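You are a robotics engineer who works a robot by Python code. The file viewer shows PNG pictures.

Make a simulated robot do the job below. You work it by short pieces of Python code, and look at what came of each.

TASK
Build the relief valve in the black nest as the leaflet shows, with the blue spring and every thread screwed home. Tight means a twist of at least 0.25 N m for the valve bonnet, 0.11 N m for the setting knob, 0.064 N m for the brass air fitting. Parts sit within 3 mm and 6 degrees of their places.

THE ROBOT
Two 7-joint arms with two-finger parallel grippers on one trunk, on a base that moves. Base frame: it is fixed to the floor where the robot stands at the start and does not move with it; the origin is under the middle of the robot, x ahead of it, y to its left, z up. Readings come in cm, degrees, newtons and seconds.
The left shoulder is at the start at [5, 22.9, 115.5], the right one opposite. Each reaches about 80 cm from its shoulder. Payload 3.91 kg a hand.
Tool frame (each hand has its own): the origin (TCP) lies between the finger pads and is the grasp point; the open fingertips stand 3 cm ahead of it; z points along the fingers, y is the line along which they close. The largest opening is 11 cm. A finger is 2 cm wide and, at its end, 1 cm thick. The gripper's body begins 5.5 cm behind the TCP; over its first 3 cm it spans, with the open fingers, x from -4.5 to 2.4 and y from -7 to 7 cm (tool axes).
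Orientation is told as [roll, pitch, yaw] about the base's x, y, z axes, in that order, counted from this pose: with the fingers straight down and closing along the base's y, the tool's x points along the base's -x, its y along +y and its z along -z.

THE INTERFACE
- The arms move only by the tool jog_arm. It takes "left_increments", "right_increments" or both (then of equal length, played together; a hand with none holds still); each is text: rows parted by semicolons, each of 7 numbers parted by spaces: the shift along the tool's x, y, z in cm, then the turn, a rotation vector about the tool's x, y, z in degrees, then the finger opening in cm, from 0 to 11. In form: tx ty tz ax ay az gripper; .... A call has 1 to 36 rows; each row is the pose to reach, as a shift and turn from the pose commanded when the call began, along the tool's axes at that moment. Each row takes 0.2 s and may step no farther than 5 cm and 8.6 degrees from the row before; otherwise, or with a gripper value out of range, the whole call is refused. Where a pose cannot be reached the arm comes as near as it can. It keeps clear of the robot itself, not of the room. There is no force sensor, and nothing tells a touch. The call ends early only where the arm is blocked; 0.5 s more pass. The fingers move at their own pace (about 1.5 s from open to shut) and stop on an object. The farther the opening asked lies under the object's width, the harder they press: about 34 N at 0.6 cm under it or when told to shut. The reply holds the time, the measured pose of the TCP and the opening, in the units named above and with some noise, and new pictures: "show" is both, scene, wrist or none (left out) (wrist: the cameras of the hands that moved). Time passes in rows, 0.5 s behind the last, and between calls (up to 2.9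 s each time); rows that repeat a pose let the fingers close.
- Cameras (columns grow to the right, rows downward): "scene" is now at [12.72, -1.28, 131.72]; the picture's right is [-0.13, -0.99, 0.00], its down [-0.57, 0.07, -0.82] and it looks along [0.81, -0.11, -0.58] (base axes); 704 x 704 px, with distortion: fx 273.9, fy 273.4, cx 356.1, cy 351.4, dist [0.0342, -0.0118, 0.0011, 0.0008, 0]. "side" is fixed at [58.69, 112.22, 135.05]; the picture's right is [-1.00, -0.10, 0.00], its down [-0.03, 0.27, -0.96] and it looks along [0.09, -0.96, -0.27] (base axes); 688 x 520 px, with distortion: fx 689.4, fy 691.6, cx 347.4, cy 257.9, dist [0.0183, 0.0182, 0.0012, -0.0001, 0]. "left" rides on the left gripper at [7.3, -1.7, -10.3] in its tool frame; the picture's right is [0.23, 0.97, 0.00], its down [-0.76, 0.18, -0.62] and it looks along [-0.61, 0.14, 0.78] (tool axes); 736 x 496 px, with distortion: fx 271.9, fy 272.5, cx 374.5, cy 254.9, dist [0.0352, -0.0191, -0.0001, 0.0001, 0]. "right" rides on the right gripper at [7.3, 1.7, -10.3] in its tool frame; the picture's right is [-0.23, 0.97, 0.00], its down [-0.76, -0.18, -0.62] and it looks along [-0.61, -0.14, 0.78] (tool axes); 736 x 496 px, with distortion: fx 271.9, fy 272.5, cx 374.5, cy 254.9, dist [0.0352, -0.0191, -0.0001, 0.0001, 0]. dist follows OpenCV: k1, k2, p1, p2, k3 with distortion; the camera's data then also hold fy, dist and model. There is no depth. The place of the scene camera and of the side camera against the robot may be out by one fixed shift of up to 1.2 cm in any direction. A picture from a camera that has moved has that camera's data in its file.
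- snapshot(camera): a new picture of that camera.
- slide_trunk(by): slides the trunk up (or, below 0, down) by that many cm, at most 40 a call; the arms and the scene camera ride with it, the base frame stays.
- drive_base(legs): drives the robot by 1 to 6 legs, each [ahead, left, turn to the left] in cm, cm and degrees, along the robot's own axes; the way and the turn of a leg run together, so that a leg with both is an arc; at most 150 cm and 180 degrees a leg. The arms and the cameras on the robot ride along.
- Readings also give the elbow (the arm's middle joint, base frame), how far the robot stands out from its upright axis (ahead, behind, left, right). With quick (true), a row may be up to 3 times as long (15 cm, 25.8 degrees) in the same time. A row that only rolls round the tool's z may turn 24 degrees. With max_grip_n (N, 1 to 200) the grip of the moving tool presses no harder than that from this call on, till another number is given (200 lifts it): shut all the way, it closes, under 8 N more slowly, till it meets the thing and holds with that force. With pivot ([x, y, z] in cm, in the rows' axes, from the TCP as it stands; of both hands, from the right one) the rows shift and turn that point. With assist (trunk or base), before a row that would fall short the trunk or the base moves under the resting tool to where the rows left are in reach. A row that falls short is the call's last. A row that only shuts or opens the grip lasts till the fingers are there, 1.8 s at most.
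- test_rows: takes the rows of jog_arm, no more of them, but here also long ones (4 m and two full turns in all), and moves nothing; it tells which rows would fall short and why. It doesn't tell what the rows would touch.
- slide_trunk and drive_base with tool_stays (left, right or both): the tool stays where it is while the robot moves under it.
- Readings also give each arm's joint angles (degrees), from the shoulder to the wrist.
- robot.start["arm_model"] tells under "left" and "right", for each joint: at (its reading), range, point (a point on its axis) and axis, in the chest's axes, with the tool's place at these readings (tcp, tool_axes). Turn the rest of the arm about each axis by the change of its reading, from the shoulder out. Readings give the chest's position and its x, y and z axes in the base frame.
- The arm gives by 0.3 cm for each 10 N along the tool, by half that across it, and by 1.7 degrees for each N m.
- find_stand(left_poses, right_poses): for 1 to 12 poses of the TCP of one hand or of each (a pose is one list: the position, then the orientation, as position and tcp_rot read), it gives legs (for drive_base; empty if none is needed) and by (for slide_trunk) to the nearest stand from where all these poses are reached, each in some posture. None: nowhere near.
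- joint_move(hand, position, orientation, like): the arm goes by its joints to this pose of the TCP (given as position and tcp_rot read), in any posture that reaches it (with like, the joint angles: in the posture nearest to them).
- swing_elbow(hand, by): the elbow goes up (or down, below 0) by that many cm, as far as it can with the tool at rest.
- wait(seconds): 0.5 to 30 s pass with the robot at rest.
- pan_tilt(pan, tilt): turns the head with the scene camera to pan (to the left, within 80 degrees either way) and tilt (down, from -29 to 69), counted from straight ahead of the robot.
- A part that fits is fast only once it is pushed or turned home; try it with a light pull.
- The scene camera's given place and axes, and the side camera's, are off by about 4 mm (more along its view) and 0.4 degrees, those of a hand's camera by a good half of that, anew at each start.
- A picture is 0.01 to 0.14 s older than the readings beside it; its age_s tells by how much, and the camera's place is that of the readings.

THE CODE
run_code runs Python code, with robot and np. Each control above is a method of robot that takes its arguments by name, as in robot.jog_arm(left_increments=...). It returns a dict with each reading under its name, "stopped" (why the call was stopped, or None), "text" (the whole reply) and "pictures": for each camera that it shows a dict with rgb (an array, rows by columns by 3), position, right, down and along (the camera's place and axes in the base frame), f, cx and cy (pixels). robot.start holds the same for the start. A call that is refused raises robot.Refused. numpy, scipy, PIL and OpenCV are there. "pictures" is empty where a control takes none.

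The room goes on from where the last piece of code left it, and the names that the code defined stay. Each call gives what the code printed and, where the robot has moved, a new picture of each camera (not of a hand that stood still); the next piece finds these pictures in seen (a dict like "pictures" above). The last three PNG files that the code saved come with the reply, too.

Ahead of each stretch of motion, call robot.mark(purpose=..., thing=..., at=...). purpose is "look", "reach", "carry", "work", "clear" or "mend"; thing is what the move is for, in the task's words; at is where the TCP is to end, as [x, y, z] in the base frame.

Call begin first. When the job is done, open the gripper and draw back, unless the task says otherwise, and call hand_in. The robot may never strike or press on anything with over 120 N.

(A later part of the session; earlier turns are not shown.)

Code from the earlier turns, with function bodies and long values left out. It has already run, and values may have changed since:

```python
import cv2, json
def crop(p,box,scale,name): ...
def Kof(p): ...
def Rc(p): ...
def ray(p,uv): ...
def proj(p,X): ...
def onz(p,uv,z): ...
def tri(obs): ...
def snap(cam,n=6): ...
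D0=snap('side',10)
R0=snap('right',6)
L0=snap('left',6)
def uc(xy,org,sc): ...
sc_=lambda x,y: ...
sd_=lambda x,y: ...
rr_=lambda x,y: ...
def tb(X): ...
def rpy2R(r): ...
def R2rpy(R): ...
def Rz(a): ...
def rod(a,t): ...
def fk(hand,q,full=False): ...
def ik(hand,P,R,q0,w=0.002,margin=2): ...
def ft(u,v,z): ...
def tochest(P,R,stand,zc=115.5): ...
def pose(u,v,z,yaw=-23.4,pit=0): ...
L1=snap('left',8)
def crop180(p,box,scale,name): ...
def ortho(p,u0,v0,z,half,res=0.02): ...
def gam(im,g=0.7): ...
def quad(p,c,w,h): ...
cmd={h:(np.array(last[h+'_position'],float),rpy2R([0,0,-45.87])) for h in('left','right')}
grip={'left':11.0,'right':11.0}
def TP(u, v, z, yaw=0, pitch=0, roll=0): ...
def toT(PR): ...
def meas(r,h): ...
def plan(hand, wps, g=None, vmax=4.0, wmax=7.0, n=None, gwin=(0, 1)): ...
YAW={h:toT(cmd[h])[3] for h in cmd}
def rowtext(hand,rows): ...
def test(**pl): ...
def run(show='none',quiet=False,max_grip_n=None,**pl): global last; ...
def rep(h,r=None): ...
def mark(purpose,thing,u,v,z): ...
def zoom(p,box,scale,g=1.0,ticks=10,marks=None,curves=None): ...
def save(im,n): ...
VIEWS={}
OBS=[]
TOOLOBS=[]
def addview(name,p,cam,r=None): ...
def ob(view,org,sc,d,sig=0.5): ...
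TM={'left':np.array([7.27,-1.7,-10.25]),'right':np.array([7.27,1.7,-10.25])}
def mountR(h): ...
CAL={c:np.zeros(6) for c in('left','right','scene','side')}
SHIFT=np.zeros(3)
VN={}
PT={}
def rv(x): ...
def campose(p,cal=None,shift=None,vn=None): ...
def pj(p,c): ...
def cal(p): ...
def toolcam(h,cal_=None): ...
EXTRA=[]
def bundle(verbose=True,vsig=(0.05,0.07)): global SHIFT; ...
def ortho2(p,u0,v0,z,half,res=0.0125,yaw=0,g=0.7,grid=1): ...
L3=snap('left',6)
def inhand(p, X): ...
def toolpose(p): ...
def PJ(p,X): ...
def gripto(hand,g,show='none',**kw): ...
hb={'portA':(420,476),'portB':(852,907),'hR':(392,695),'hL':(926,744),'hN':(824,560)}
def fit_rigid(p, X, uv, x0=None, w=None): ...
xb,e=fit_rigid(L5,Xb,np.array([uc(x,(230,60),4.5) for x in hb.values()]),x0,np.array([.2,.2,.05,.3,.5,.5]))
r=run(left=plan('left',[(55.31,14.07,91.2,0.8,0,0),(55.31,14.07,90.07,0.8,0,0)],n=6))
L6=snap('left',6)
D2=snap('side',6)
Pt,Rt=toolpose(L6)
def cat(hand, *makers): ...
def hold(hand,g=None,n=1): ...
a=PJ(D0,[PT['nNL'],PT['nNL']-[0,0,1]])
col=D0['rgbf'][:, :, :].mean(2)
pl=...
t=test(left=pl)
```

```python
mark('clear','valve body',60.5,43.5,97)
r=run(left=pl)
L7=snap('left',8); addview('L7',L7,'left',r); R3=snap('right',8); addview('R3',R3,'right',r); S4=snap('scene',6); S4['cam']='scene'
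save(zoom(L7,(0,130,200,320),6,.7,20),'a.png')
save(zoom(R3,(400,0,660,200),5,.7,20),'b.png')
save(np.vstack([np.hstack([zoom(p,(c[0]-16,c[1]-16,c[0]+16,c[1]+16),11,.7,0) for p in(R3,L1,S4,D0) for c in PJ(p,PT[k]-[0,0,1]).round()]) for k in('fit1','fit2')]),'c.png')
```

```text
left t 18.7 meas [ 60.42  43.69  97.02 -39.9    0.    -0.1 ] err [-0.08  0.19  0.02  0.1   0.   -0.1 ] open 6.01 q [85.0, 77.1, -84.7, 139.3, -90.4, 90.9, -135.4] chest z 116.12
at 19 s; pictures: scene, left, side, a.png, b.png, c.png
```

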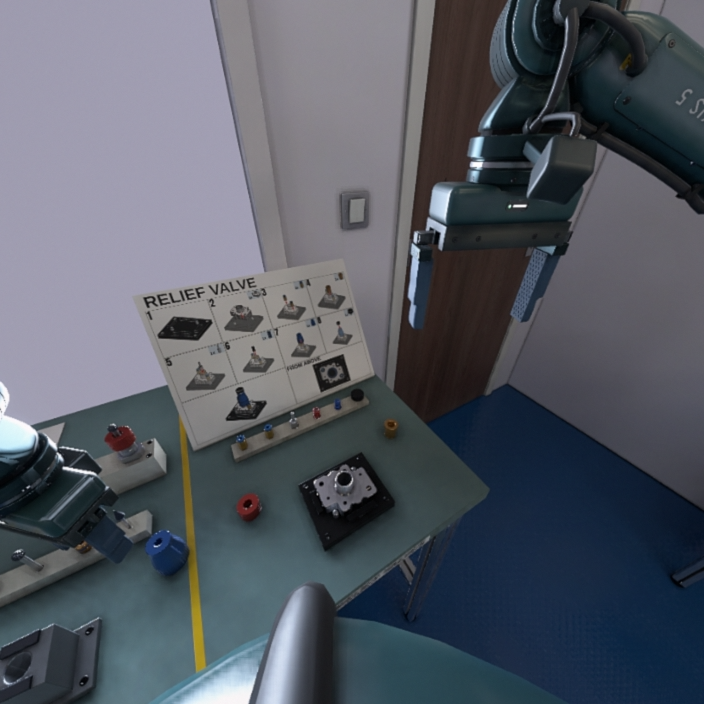

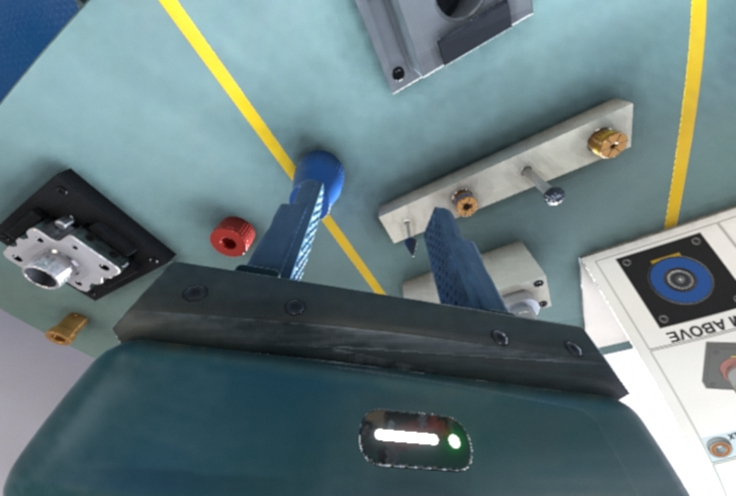

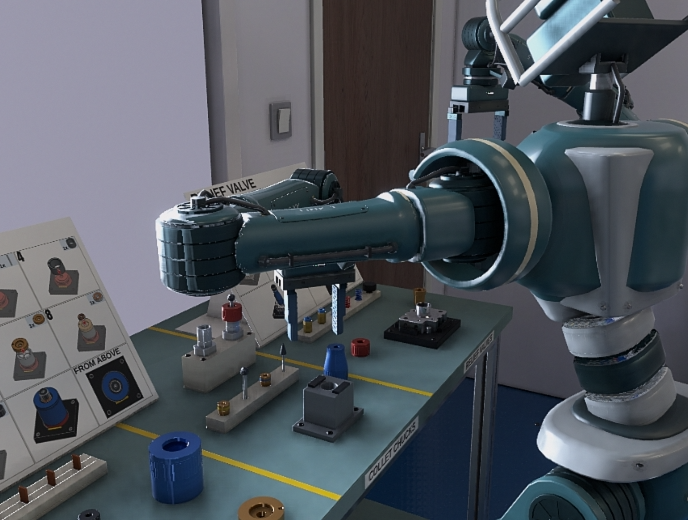

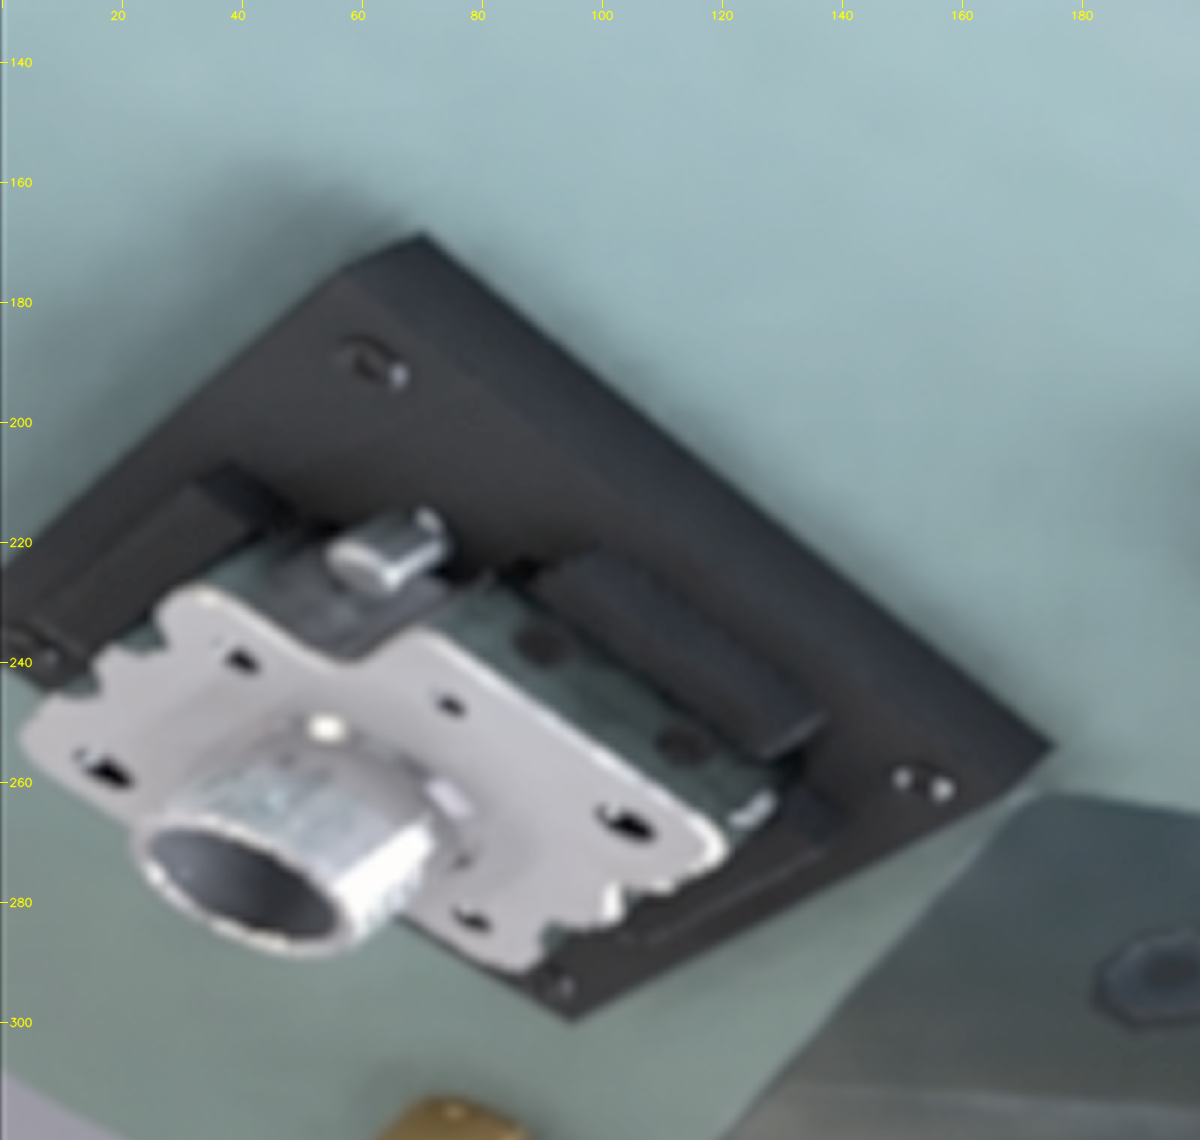

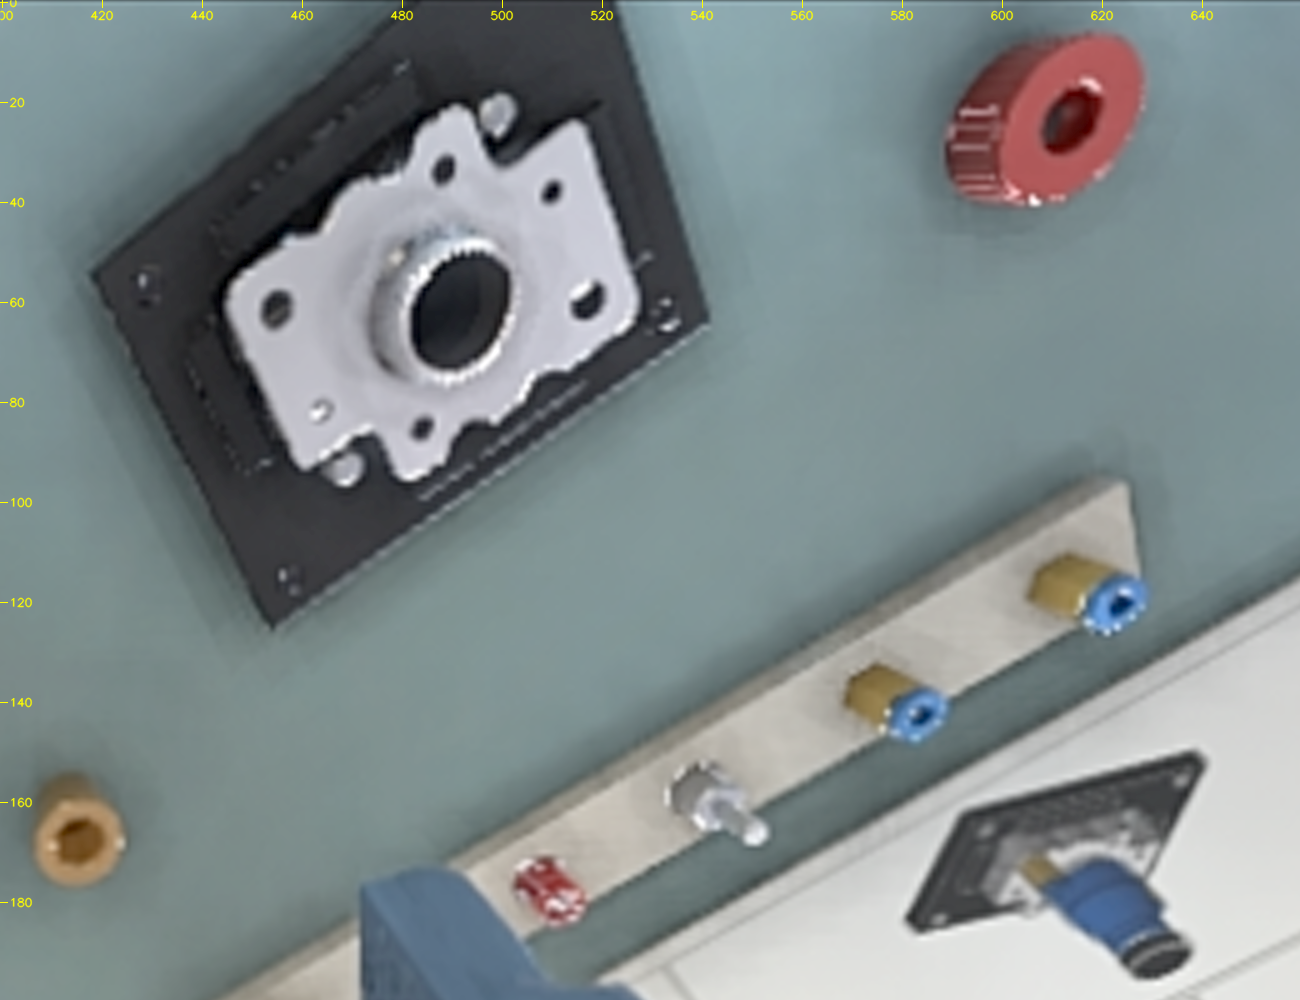

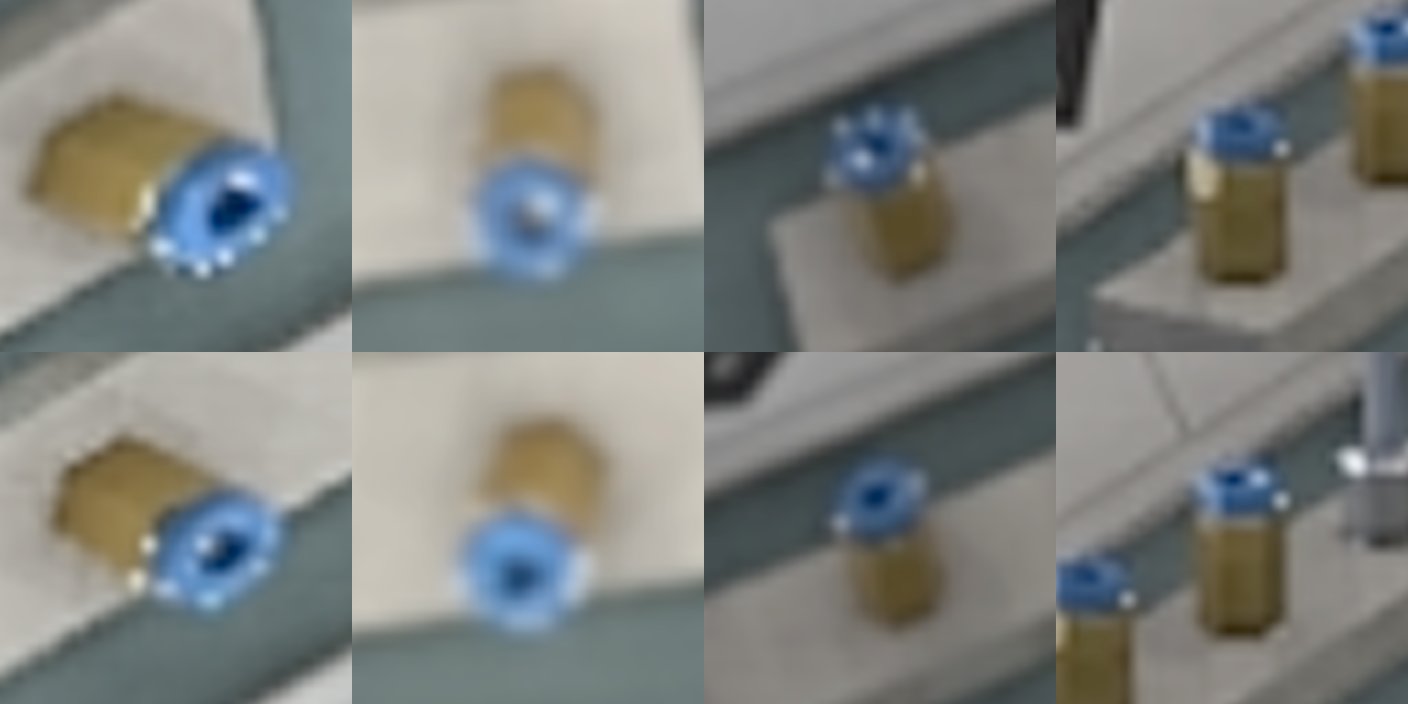

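```python
ob('L7',(0,130),6,{'pA':(105,770),'pB':(625,822),'bN':(240,661),'bL':(450,705),'bF':(472,920),'bT':(243,884),'nFR':(573,1023),'nNL':(345,268),'pinN':(360,565)},0.5)
ob('R3',(400,0),5,{'pA':(276,309),'pB':(588,301),'bN':(444,169),'bL':(552,191),'bF':(422,428),'bR':(321,411),'bT':(460,310),'nFL':(712,320),'nFR':(271,630),'nNR':(90,277),'fit1':(1116,603),'fit2':(918,714),'seat':(78,842),'nut':(1072,119),'poppet':(755,831)},0.5)
ob('L6',(230,60),4.5,{'pA':(420,476),'pB':(852,907),'bR':(392,695),'bL':(926,744),'bN':(824,560)},0.6)
OBS.append(('L7','nut',np.array([230.5,241.5]),0.8))
EXTRA.append(lambda P,C:[(P['pA'][2]-P[k][2])/.01 for k in('pB','bR','bL','bN','bF')])
EXTRA.append(lambda P,C:np.r_[(P['pA']+P['pB']-P['bN']-P['bF'])[:2]/.02,(P['pA']+P['pB']-P['bR']-P['bL'])[:2]/.02,(P['pA']+P['pB']-2*P['bT'])[:2]/.03,(np.linalg.norm(P['pA']-P['pB'])-np.linalg.norm(P['portA']-P['portB']))/.005,(P['bT'][2]-P['pA'][2]-P['boss'][2]+P['portA'][2])/.02])
bundle(False)
for k in('pA','pB','bT','fit1','fit2','nFR'): print(k,tb(PT[k]))
print(CAL); rep('right')
pl=plan('right',[(60,8,111,-2),(70,19,100,24),(72.6,21.7,93.5,30)],g=3.0,vmax=3.8)
t=test(right=pl); assert 'every row' in t['text']
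mark('reach','brass air fitting',72.6,21.7,89.7)
r=run(right=pl)
R4=snap('right',8); addview('R4',R4,'right',r); print(toT(toolpose(R4)))
save(zoom(R4,(230,120,530,290),4.5,.8,20,marks=PJ(R4,[PT[k] for k in('fit1','fit2','poppet')])),'a.png')
```

```text
pA [53.034 10.937 88.177]
pB [57.355 17.176 88.177]
bT [55.19  14.057 90.079]
fit1 [72.569 26.681 88.434]
fit2 [72.594 21.675 88.434]
nFR [60.377  7.895 86.001]
{'left': array([-0.137,  0.046, -0.015,  0.009,  0.046,  0.052]), 'right': array([ 0.161, -0.191, -0.232, -0.019,  0.049,  0.135]), 'scene': array([-0.279,  0.18 , -0.082, -0.167, -0.317,  0.037]), 'side': array([-0.091,  0.015,  0.076, -0.207,  0.047,  0.077])}
right t 18.7 meas [ 51.4   -0.37 119.17 -22.5    0.     0.  ] err [ 0.12 -0.    0.   -0.03  0.    0.  ] open 10.99 q [109.7, 41.5, -72.2, 105.4, -65.5, 114.6, -108.3] chest z 116.12
every row is in reach
right t 22.0 meas [72.56 21.84 93.63 30.1   0.    0.  ] err [-0.04  0.14  0.13  0.1   0.    0.  ] open 2.96 q [89.1, -11.7, -96.3, 53.7, -87.2, 84.7, -167.3] chest z 116.13
[72.615 21.756 93.673 30.111  0.158 -0.115]
at 22 s; pictures: scene, right, side, a.png
```

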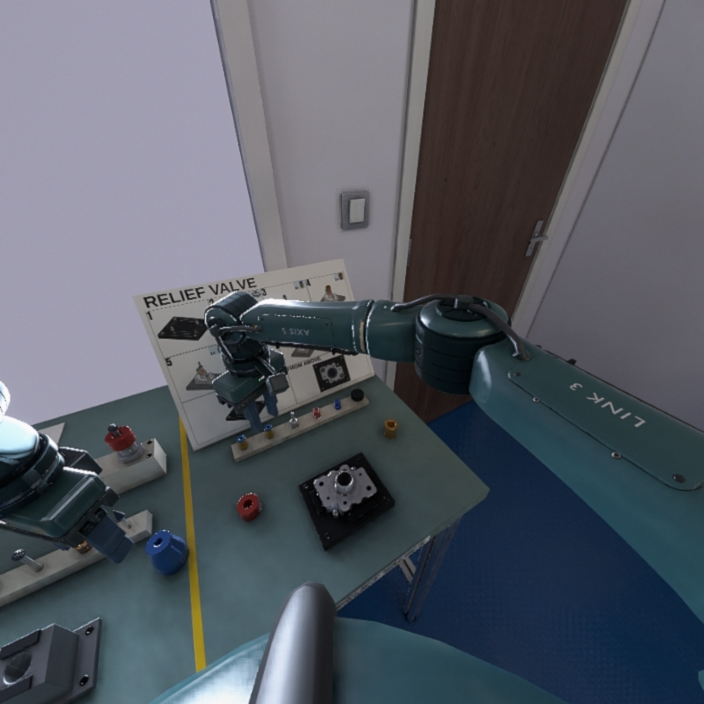

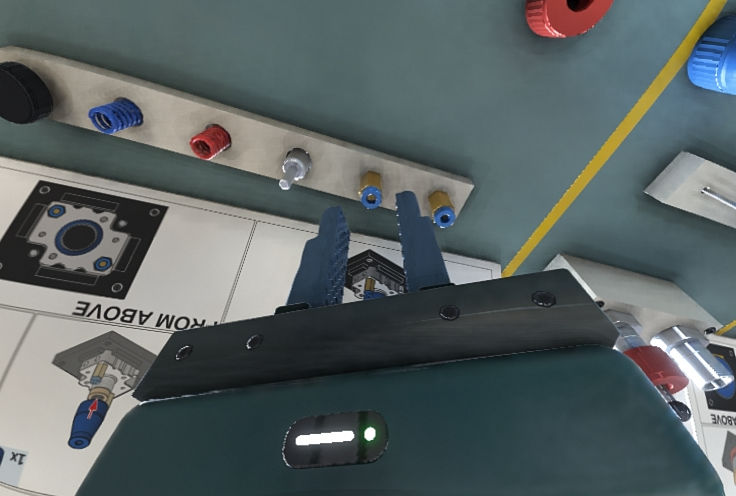

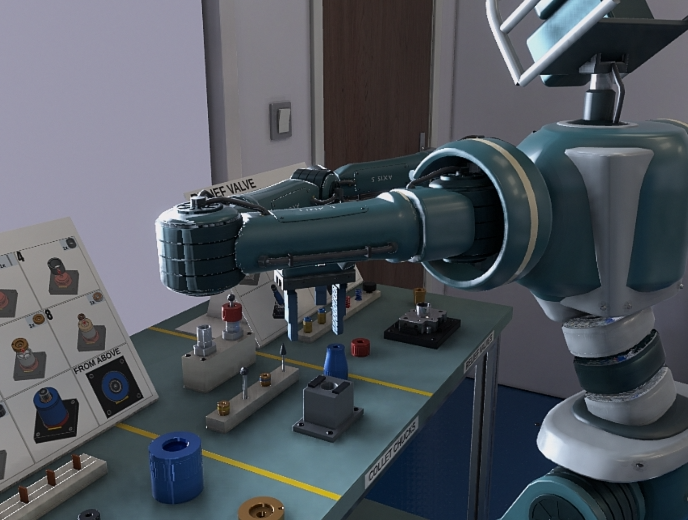

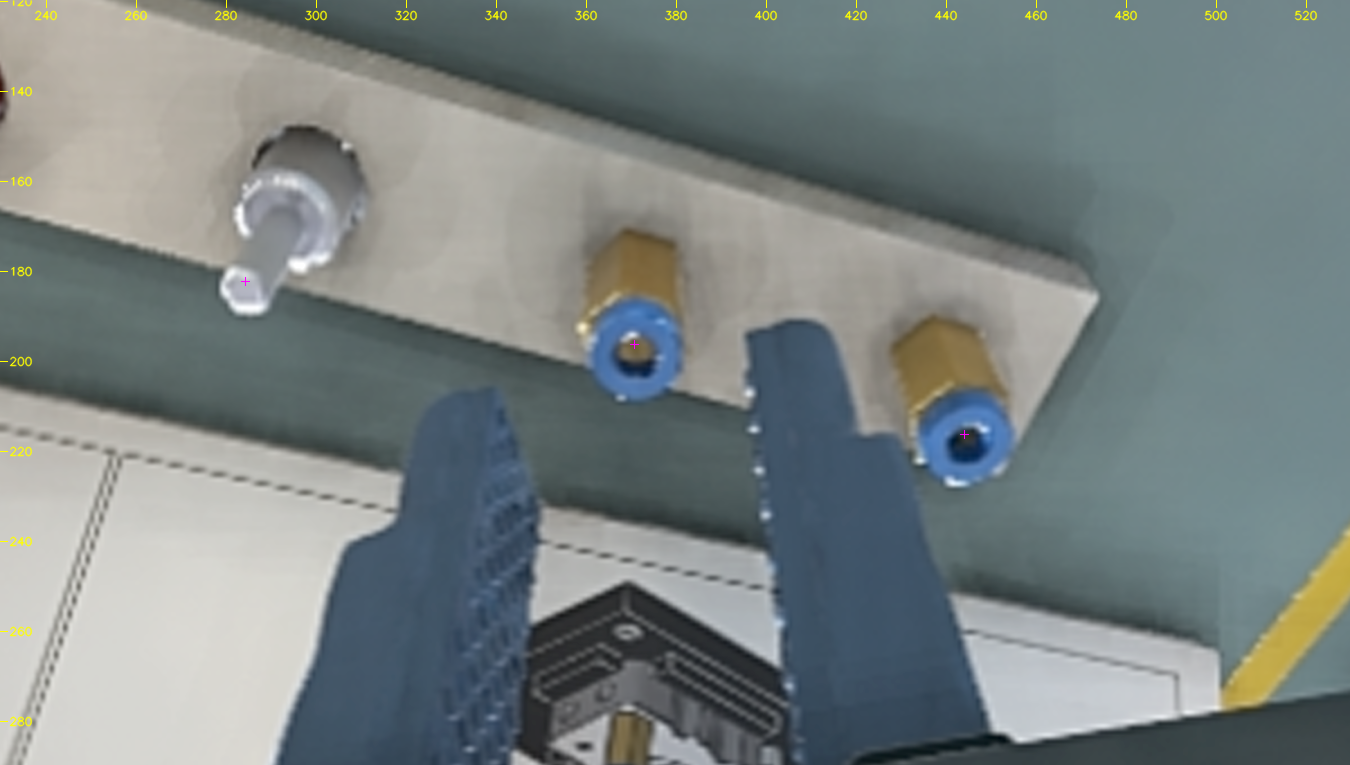

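```python
ob('R4',(230,120),4.5,{'fit1':(965,441),'fit2':(634,353),'poppet':(246,291),'leafBL':(1217,648),'leafI':(1177,675),'rackL':(1099,297)},0.4)
ob('R3',(400,0),5,{'rackL':(1127,484)},0.6); ob('L1',(80,0),3.5,{'rackL':(1031,620)},0.7); ob('D',(110,270),4,{'rackL':(804,270)},0.8)
TOOLOBS.append(('right',np.array([1,1.5,3.]),np.array(uc((746,333),(230,120),4.5)),1.0));TOOLOBS.append(('right',np.array([1,-1.5,3.]),np.array(uc((494,388),(230,120),4.5)),1.0));TOOLOBS.append(('right',np.array([-1,-1.5,3.]),np.array(uc((541,512),(230,120),4.5)),1.0))
bundle()
zr=PT['rackL'][2]
save(np.hstack([ortho2(R4,*tb(PT[k])[:2],zr,2,0.008,0,0.8,0.5) for k in('fit2','fit1','poppet')]),'a.png')
crop180(R4,(0,170,270,460),4.5,'b.png')
save(zoom(R4,(0,40,260,180),5.5,.7,20),'c.png')
```

```text
cost 148.02994966082642 n 257
left [-0.132  0.06  -0.011  0.001  0.046  0.049] +- [0.041 0.048 0.074 0.094 0.076 0.073]
right [ 0.159 -0.228 -0.238 -0.078  0.061  0.167] +- [0.037 0.041 0.082 0.091 0.082 0.086]
scene [-0.283  0.179 -0.09  -0.165 -0.318  0.028] +- [0.183 0.219 0.217 0.145 0.12  0.102]
side [-0.091  0.017  0.075 -0.204  0.044  0.08 ] +- [0.218 0.226 0.255 0.143 0.121 0.135]
shift [-0.266 -0.137 -1.115] [0.162 0.164 0.281]
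S0 [-0.018  0.007 -0.002  0.009  0.014  0.017]
S1 [ 0.012 -0.007 -0.003  0.002 -0.007 -0.001]
D [ 0.004 -0.001 -0.001  0.015 -0.004 -0.005]
R0 [-0.008  0.007  0.006  0.007  0.001  0.005]
L0 [-0.02  -0.005  0.004 -0.014  0.018 -0.005]
R1 [ 0.007  0.005 -0.012 -0.008  0.002 -0.042]
L1 [ 0.037 -0.001  0.01   0.003 -0.049  0.055]
L2 [-0.003 -0.011 -0.022 -0.021  0.001  0.001]
L3 [-0.009  0.004 -0.008  0.004  0.017  0.005]
L4 [-0.  0.  0. -0.  0. -0.]
L5 [ 0.043 -0.     0.055  0.018 -0.027 -0.005]
L6 [ 0.024 -0.017 -0.005 -0.016 -0.004  0.017]
L7 [-0.031  0.021 -0.011  0.019  0.003 -0.067]
R3 [ 0.     0.003  0.011  0.004 -0.022  0.043]
R4 [-0.034 -0.003 -0.016  0.005  0.007 -0.026]
airBR [79.461 57.84  85.122] +- [0.078 0.106 0.138]
bF [57.511 12.89  88.187] +- [0.051 0.047 0.085]
bL [54.791 17.169 88.187] +- [0.049 0.042 0.085]
bN [52.919 15.243 88.187] +- [0.048 0.042 0.085]
bR [55.644 10.961 88.189] +- [0.05  0.044 0.085]
bT [55.209 14.066 90.089] +- [0.047 0.04  0.089]
bonnet [59.757 38.792 90.192] +- [0.064 0.054 0.101]
boss [92.073 46.399 88.706] +- [0.065 0.048 0.098]
fit1 [72.603 26.698 88.447] +- [0.066 0.044 0.096]
fit2 [72.645 21.687 88.446] +- [0.061 0.044 0.096]
hF [94.579 45.625 86.817] +- [0.068 0.049 0.098]
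hL [91.136 49.366 86.816] +- [0.066 0.051 0.098]
hN [89.611 47.17  86.817] +- [0.06  0.049 0.098]
hR [93.06  43.428 86.816] +- [0.063 0.05  0.098]
knob [72.586  1.742 87.733] +- [0.119 0.096 0.165]
leafBL [77.136 35.127 85.152] +- [0.089 0.055 0.112]
leafI [77.579 34.307 85.729] +- [0.116 0.057 0.141]
nFL [60.277 20.306 86.011] +- [0.053 0.043 0.085]
nFR [60.4    7.906 86.012] +- [0.05  0.046 0.086]
nNL [50.003 20.174 86.012] +- [0.047 0.044 0.085]
nNR [50.124  7.785 86.01 ] +- [0.046 0.042 0.086]
nut [60.923 28.184 86.823] +- [0.055 0.046 0.094]
pA [53.054 10.947 88.188] +- [0.048 0.042 0.084]
pB [57.374 17.184 88.187] +- [0.047 0.042 0.085]
pinF [57.545 11.185 87.121] +- [0.051 0.046 0.085]
pinN [52.833 16.927 87.123] +- [0.046 0.039 0.084]
poppet [72.713 16.697 89.557] +- [0.063 0.052 0.109]
portA [90.501 42.954 86.816] +- [0.059 0.048 0.098]
portB [93.685 49.841 86.818] +- [0.069 0.05  0.098]
rackL [70.91  28.735 85.848] +- [0.078 0.057 0.132]
seat [61.842  0.256 87.821] +- [0.056 0.063 0.104]
yel [44.151 36.417 84.689] +- [0.115 0.121 0.141]
[('S1', 'nNL', array([-0.4, -1.4])), ('D', 'rackL', array([-1.2, -0.2])), ('R1', 'nFL', array([-0.4, -1. ])), ('L1', 'nFL', array([-2. ,  1.3])), ('L1', 'airBR', array([ 2.1, -0.1])), ('L5', 'pinN', array([-1.3,  0.4])), ('L7', 'nut', array([-0.7,  1. ])), ('left', '[ 1.  -5.5  3. ]', array([ 0.1, -1.6])), ('left', '[1.  5.5 3. ]', array([ 0. , -1.4])), ('left', '[-1.   5.5  3. ]', array([-0.8,  1.3])), ('right', '[1.  1.5 3. ]', array([-1.2, -0.2])), ('right', '[-1.  -1.5  3. ]', array([0.6, 1.4]))]
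at 22 s; pictures: a.png, b.png, c.png
```

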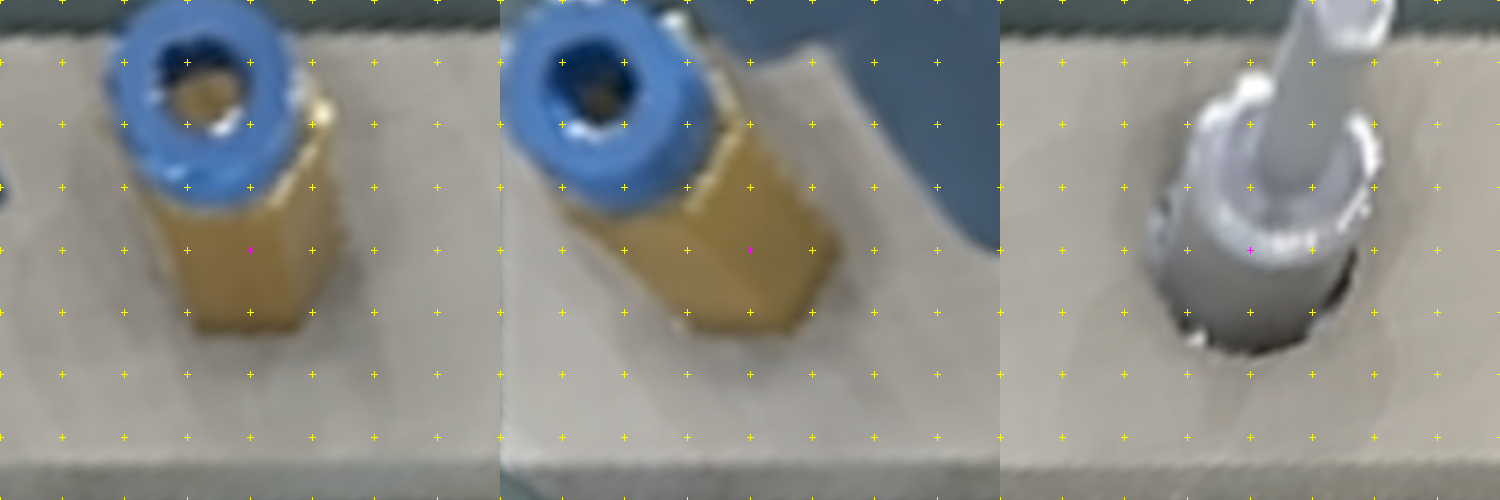

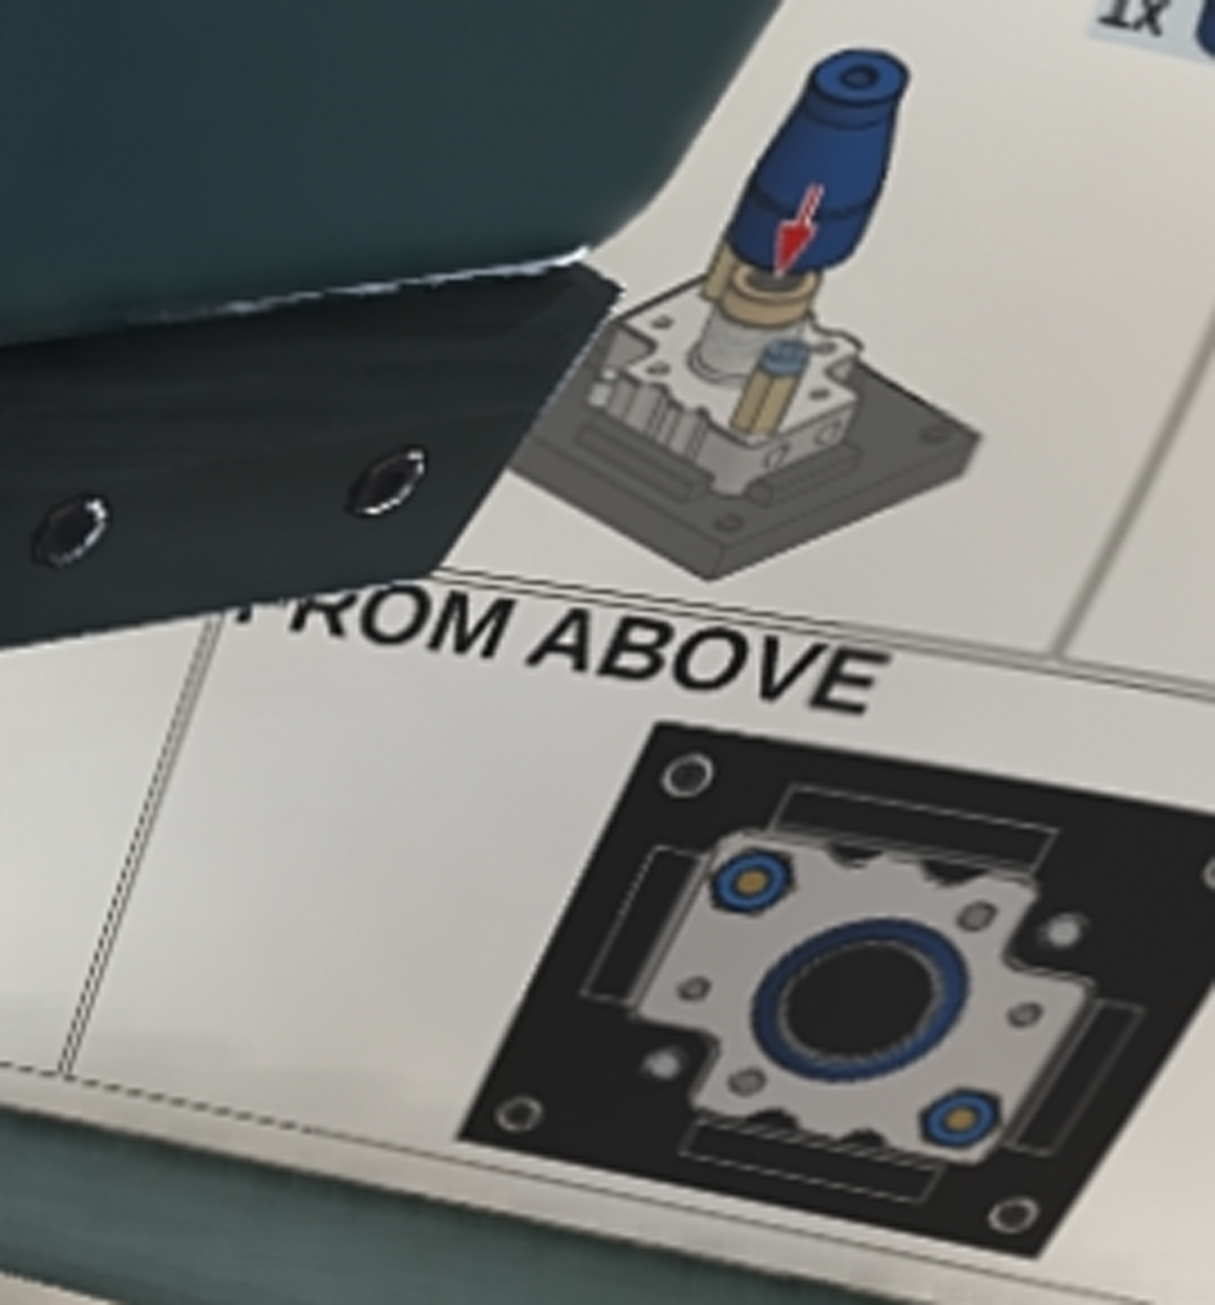

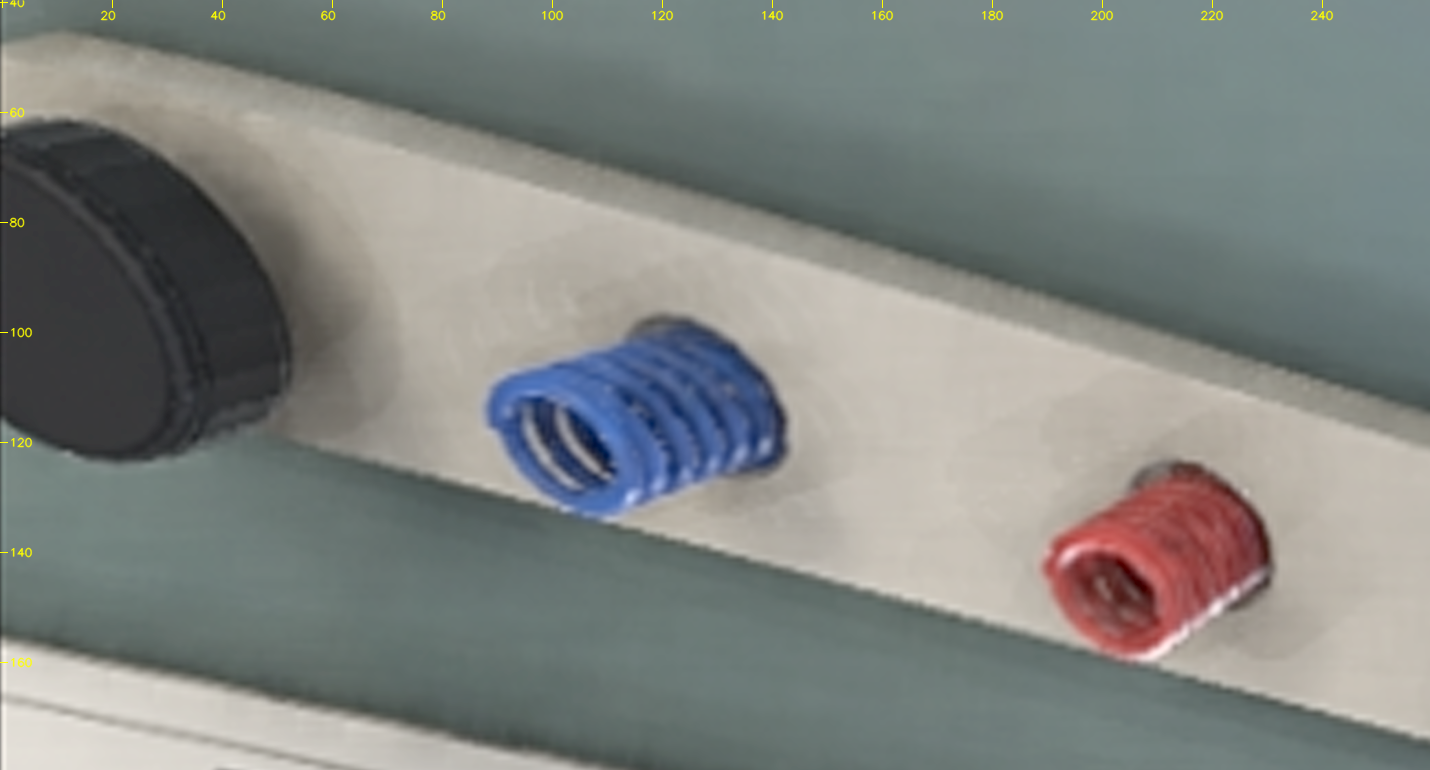

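```python
def offs(p): 
    o=toT(toolpose(p))-toT(p['cmd']); o[3]=(o[3]+180)%360-180; return o
print(offs(R4))
o=offs(R4); f2=tb(PT['fit2'])
tg=(f2[0]-o[0],f2[1]-o[1],89.75-o[2],30.5,0,0)
r=run(right=plan('right',[tg],g=2.4,n=6))
R5=snap('right',6); addview('R5',R5,'right',r)
def circ(c,rad,n=60,R=np.eye(3)):
    a=np.linspace(0,2*np.pi,n,endpoint=False);return np.array(c)+rad*np.stack([np.cos(a),np.sin(a),0*a],1)@R.T
print(inhand(R5,PT['fit2']),offs(R5))
save(zoom(R5,(310,170,440,280),10,.8,10,curves=[PJ(R5,circ(PT['fit2'],0.65)),PJ(R5,circ(PT['fit2'],0.32,30))]),'a.png')
```

```text
[-0.016  0.036  0.156  0.085  0.165 -0.109]
right t 23.9 meas [72.67 21.7  89.58 30.5   0.1   0.  ] err [ 0.01  0.04 -0.01  0.    0.1   0.  ] open 2.44 q [85.0, -12.4, -98.7, 51.8, -89.2, 81.2, -168.5] chest z 116.13
[-0.031 -0.089  1.11 ] [-0.086  0.099 -0.037 -0.109  0.114 -0.038]
at 24 s; pictures: scene, right, side, a.png
```

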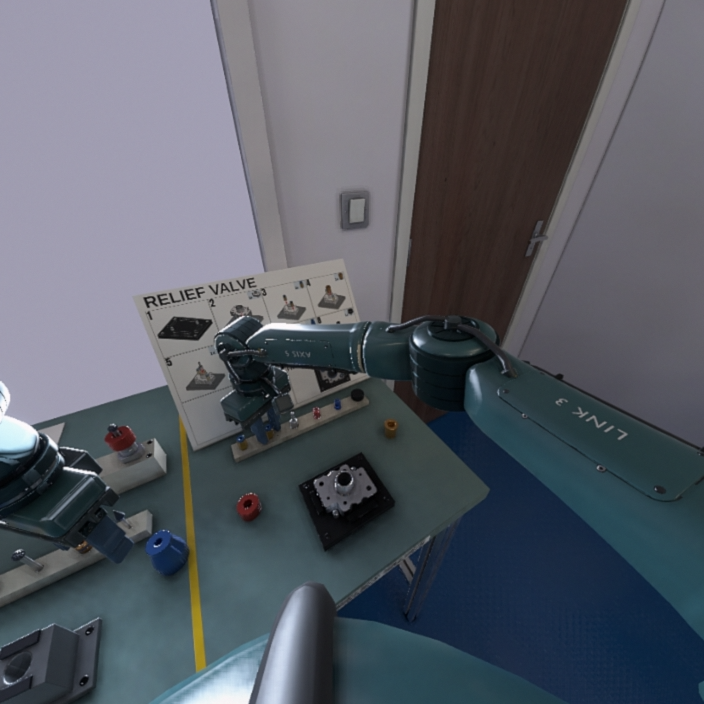

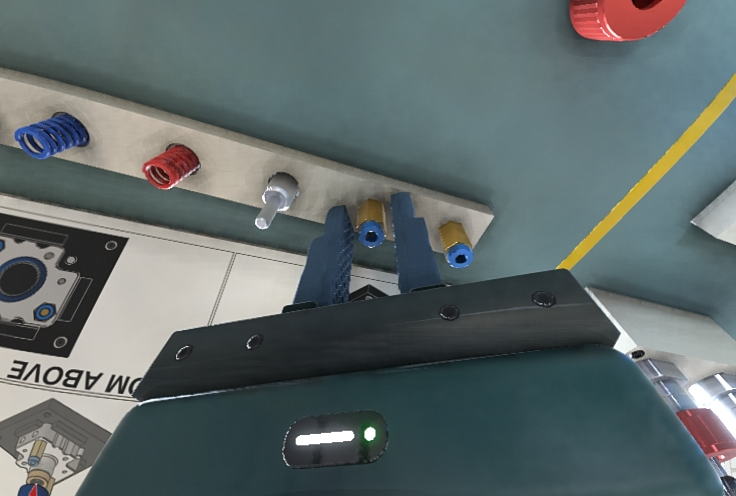

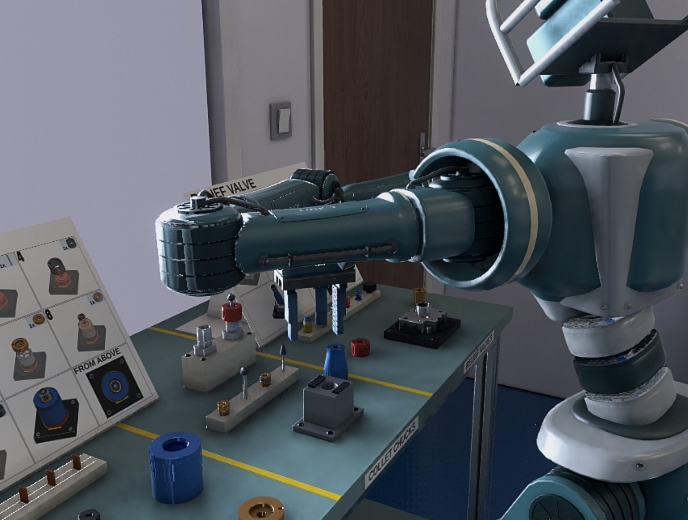

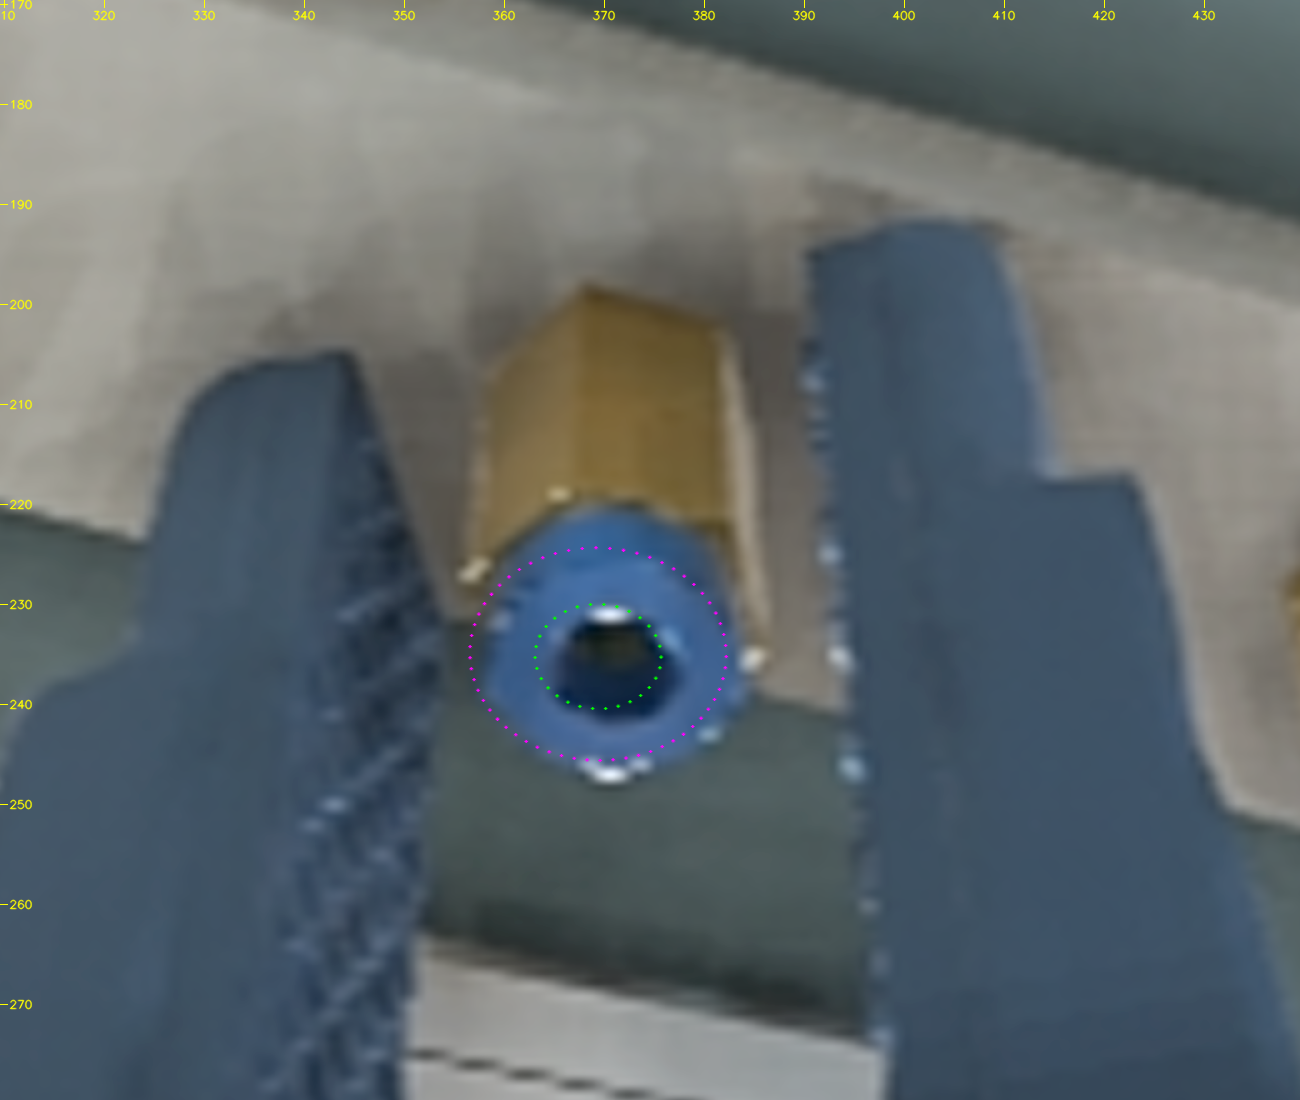

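```python
from scipy.sparse import lil_matrix
BIAS={'left':np.zeros(6),'right':np.zeros(6)}
for v in('R0','L0'): VIEWS[v].pop('cmd',None)
for v in('L5','L6'): VIEWS[v]['loaded']=True
VIEWS.pop('L4',None)
def logR(R): return np.degrees(cv2.Rodrigues(R)[0].ravel())
def bundle(show=(),full=False):
    global SHIFT
    names=sorted({o[1] for o in OBS}); vs=list(VIEWS); cams=list(CAL)
    for k in names:
        if k not in PT:
            oo=[(cal(VIEWS[o[0]]),o[2]) for o in OBS if o[1]==k]
            PT[k]=tri(oo)[0] if len(oo)>1 else onz(oo[0][0],oo[0][1],87.5)
    x0=np.r_[np.concatenate([CAL[c] for c in cams]),SHIFT,BIAS['left'],BIAS['right'],np.concatenate([VN.get(v,np.zeros(6)) for v in vs]),np.concatenate([PT[k] for k in names])]
    byv={v:[o for o in OBS if o[0]==v] for v in vs}
    UV={v:np.array([o[2] for o in byv[v]]) for v in vs}; SG={v:np.array([o[3] for o in byv[v]])[:,None] for v in vs}
    def un(x):
        C={c:x[6*i:6*i+6] for i,c in enumerate(cams)};sh=x[24:27];B={'left':x[27:33],'right':x[33:39]};V={v:x[39+6*i:45+6*i] for i,v in enumerate(vs)}
        b=39+6*len(vs);return C,sh,B,V,{k:x[b+3*i:b+3*i+3] for i,k in enumerate(names)}
    def f(x,det=False):
        C,sh,B,V,P=un(x);res=[];D=[];TC={h:toolcam(h,C[h]) for h in TM}
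        for v in vs:
            p=VIEWS[v];pos,R=campose(p,C[p['cam']],sh,V[v])
            if byv[v]:
                e=pj(p,(np.array([P[o[1]] for o in byv[v]])-pos)@R)-UV[v]
                res.append((e/SG[v]).ravel())
                if det: D+=[(v,o[1],ee) for o,ee in zip(byv[v],e)]
            res.append(V[v]/np.array([.07]*3+[.08]*3))
            if p['cam'] in TM:
                t,Rt=TC[p['cam']];RT=R@Rt.T;PTl=pos-RT@t
                if 'tool' in p: res.append(np.r_[(PTl-p['tool'][0])/.08,logR(RT@p['tool'][1].T)/.09])
                if 'cmd' in p:
                    b=B[p['cam']];sg=np.array([.07,.07,.3]) if p.get('loaded') else np.array([.05,.05,.04])
                    res.append(np.r_[(PTl-p['cmd'][0]-b[:3])/sg,(logR(RT@p['cmd'][1].T)-b[3:])/.12])
        for h,X,uv,sg in TOOLOBS:
            t,R=TC[h];e=pj(L0 if h=='left' else R0,(X-t)@R)[0]-uv;res.append(e/sg)
            if det: D.append((h,str(X),e))
        for c in cams:
            s_=np.array([.15,.15,.2,.15,.15,.15]) if c in TM else np.array([.25,.25,.4,.25,.25,.25]);res.append(C[c]/s_)
        res.append(sh/0.6); res+= [B[h]/.12 for h in B]
        for fn in EXTRA: res.append(np.atleast_1d(fn(P,C)))
        return D if det else np.concatenate(res)
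    x=x0.copy()
    for it in range(4):
        r0=f(x)
        if it in(0,2):
            J=np.empty((len(r0),len(x)))
            for i in range(len(x)):
                xx=x.copy();xx[i]+=1e-4;J[:,i]=(f(xx)-r0)/1e-4
        w=1/np.sqrt(1+(r0/2.5)**2) if it else np.ones(len(r0));H=J.T@(J*w[:,None])+1e-6*np.eye(len(x));x=x-np.linalg.solve(H,J.T@(w*r0))
    C,sh,B,V,P=un(x);CAL.update(C);SHIFT=sh;VN.update(V);PT.update(P);BIAS.update(B)
    Cs,shs,Bs,Vs,Ps=un(np.sqrt(np.diag(np.linalg.inv(H))))
    r0=f(x);print('chi2',round(r0@r0,1),'dof',len(r0)-len(x))
    if full:
        for c in TM: print(c,C[c],'+-',Cs[c],'bias',B[c])
        for v in vs:
            if 'cmd' in VIEWS[v]: print(v,offs(VIEWS[v]))
    for k in show: print(k,tb(P[k]),'+-',Ps[k])
    print([(a,b,e.round(1)) for a,b,e in f(x,True) if np.linalg.norm(e)>1.2])
ob('R5',(310,170),10,{'fit2':(615,668)},0.3)
save(zoom(R5,(0,90,520,290),2.8,.8,20,marks=PJ(R5,[PT[k] for k in('fit1','fit2','poppet','rackL','leafI')])),'a.png')
TOOLOBS.append(('right',np.array([1,1.2,3.]),np.array(uc((807,254),(310,170),10)),1.0));TOOLOBS.append(('right',np.array([1,-1.2,3.]),np.array(uc((351,351),(310,170),10)),1.0));TOOLOBS.append(('right',np.array([-1,-1.2,3.]),np.array(uc((446,622),(310,170),10)),1.0))
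bundle(('fit2','pA','pB'),True); print(inhand(R5,PT['fit2']))
def tiles(p,uvs,h=14,sc=12,g=.8):
    return np.hstack([zoom(p,(round(c[0])-h,round(c[1])-h,round(c[0])+h,round(c[1])+h),sc,g,5,marks=[c]) for c in uvs])
save(tiles(R5,PJ(R5,[PT[k] for k in('fit1','poppet','rackL')]),18),'b.png')
```

```text
chi2 238.1 dof 373
left [-0.153  0.046 -0.027 -0.033  0.116  0.028] +- [0.038 0.043 0.07  0.09  0.07  0.067] bias [-0.051  0.066 -0.007  0.005  0.071 -0.025]
right [ 0.152 -0.232 -0.252 -0.122  0.105  0.16 ] +- [0.029 0.032 0.074 0.081 0.071 0.076] bias [ 0.022  0.051  0.019 -0.016  0.035 -0.011]
L2 [-0.055  0.119 -0.015 -0.261  0.17   0.159]
L3 [-0.066 -0.007  0.023 -0.016  0.019  0.005]
L5 [-0.103 -0.005 -0.055 -0.065  0.087 -0.027]
L6 [-0.083  0.012  0.174  0.076  0.07  -0.115]
L7 [-0.089  0.058 -0.033  0.078 -0.037 -0.105]
R3 [ 0.035  0.052 -0.005 -0.06   0.011  0.031]
R4 [ 0.028  0.075  0.105  0.075  0.068 -0.049]
R5 [-0.068  0.047 -0.024 -0.055  0.097 -0.026]
fit2 [72.666 21.731 88.506] +- [0.056 0.034 0.087]
pA [53.089 10.967 88.214] +- [0.043 0.038 0.077]
pB [57.406 17.204 88.214] +- [0.043 0.037 0.077]
[('S1', 'nNL', array([-0.4, -1.4])), ('D', 'rackL', array([-1.3, -0.2])), ('L1', 'nFL', array([-1.9,  1.3])), ('L1', 'airBR', array([ 1.8, -0.3])), ('L5', 'pinN', array([-1.3,  0.3])), ('L7', 'nut', array([-0.9,  0.9])), ('left', '[ 1.  -5.5  3. ]', array([ 0.3, -1.5])), ('left', '[1.  5.5 3. ]', array([-0.1, -1.3])), ('left', '[-1.   5.5  3. ]', array([-0.9,  1.4])), ('right', '[1.  1.5 3. ]', array([-1.3, -0.2])), ('right', '[-1.  -1.5  3. ]', array([0.6, 1.3])), ('right', '[1.  1.2 3. ]', array([-1.7, -0.4])), ('right', '[-1.  -1.2  3. ]', array([1.1, 1.9]))]
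[-0.082 -0.008  1.063]
at 24 s; pictures: a.png, b.png
```

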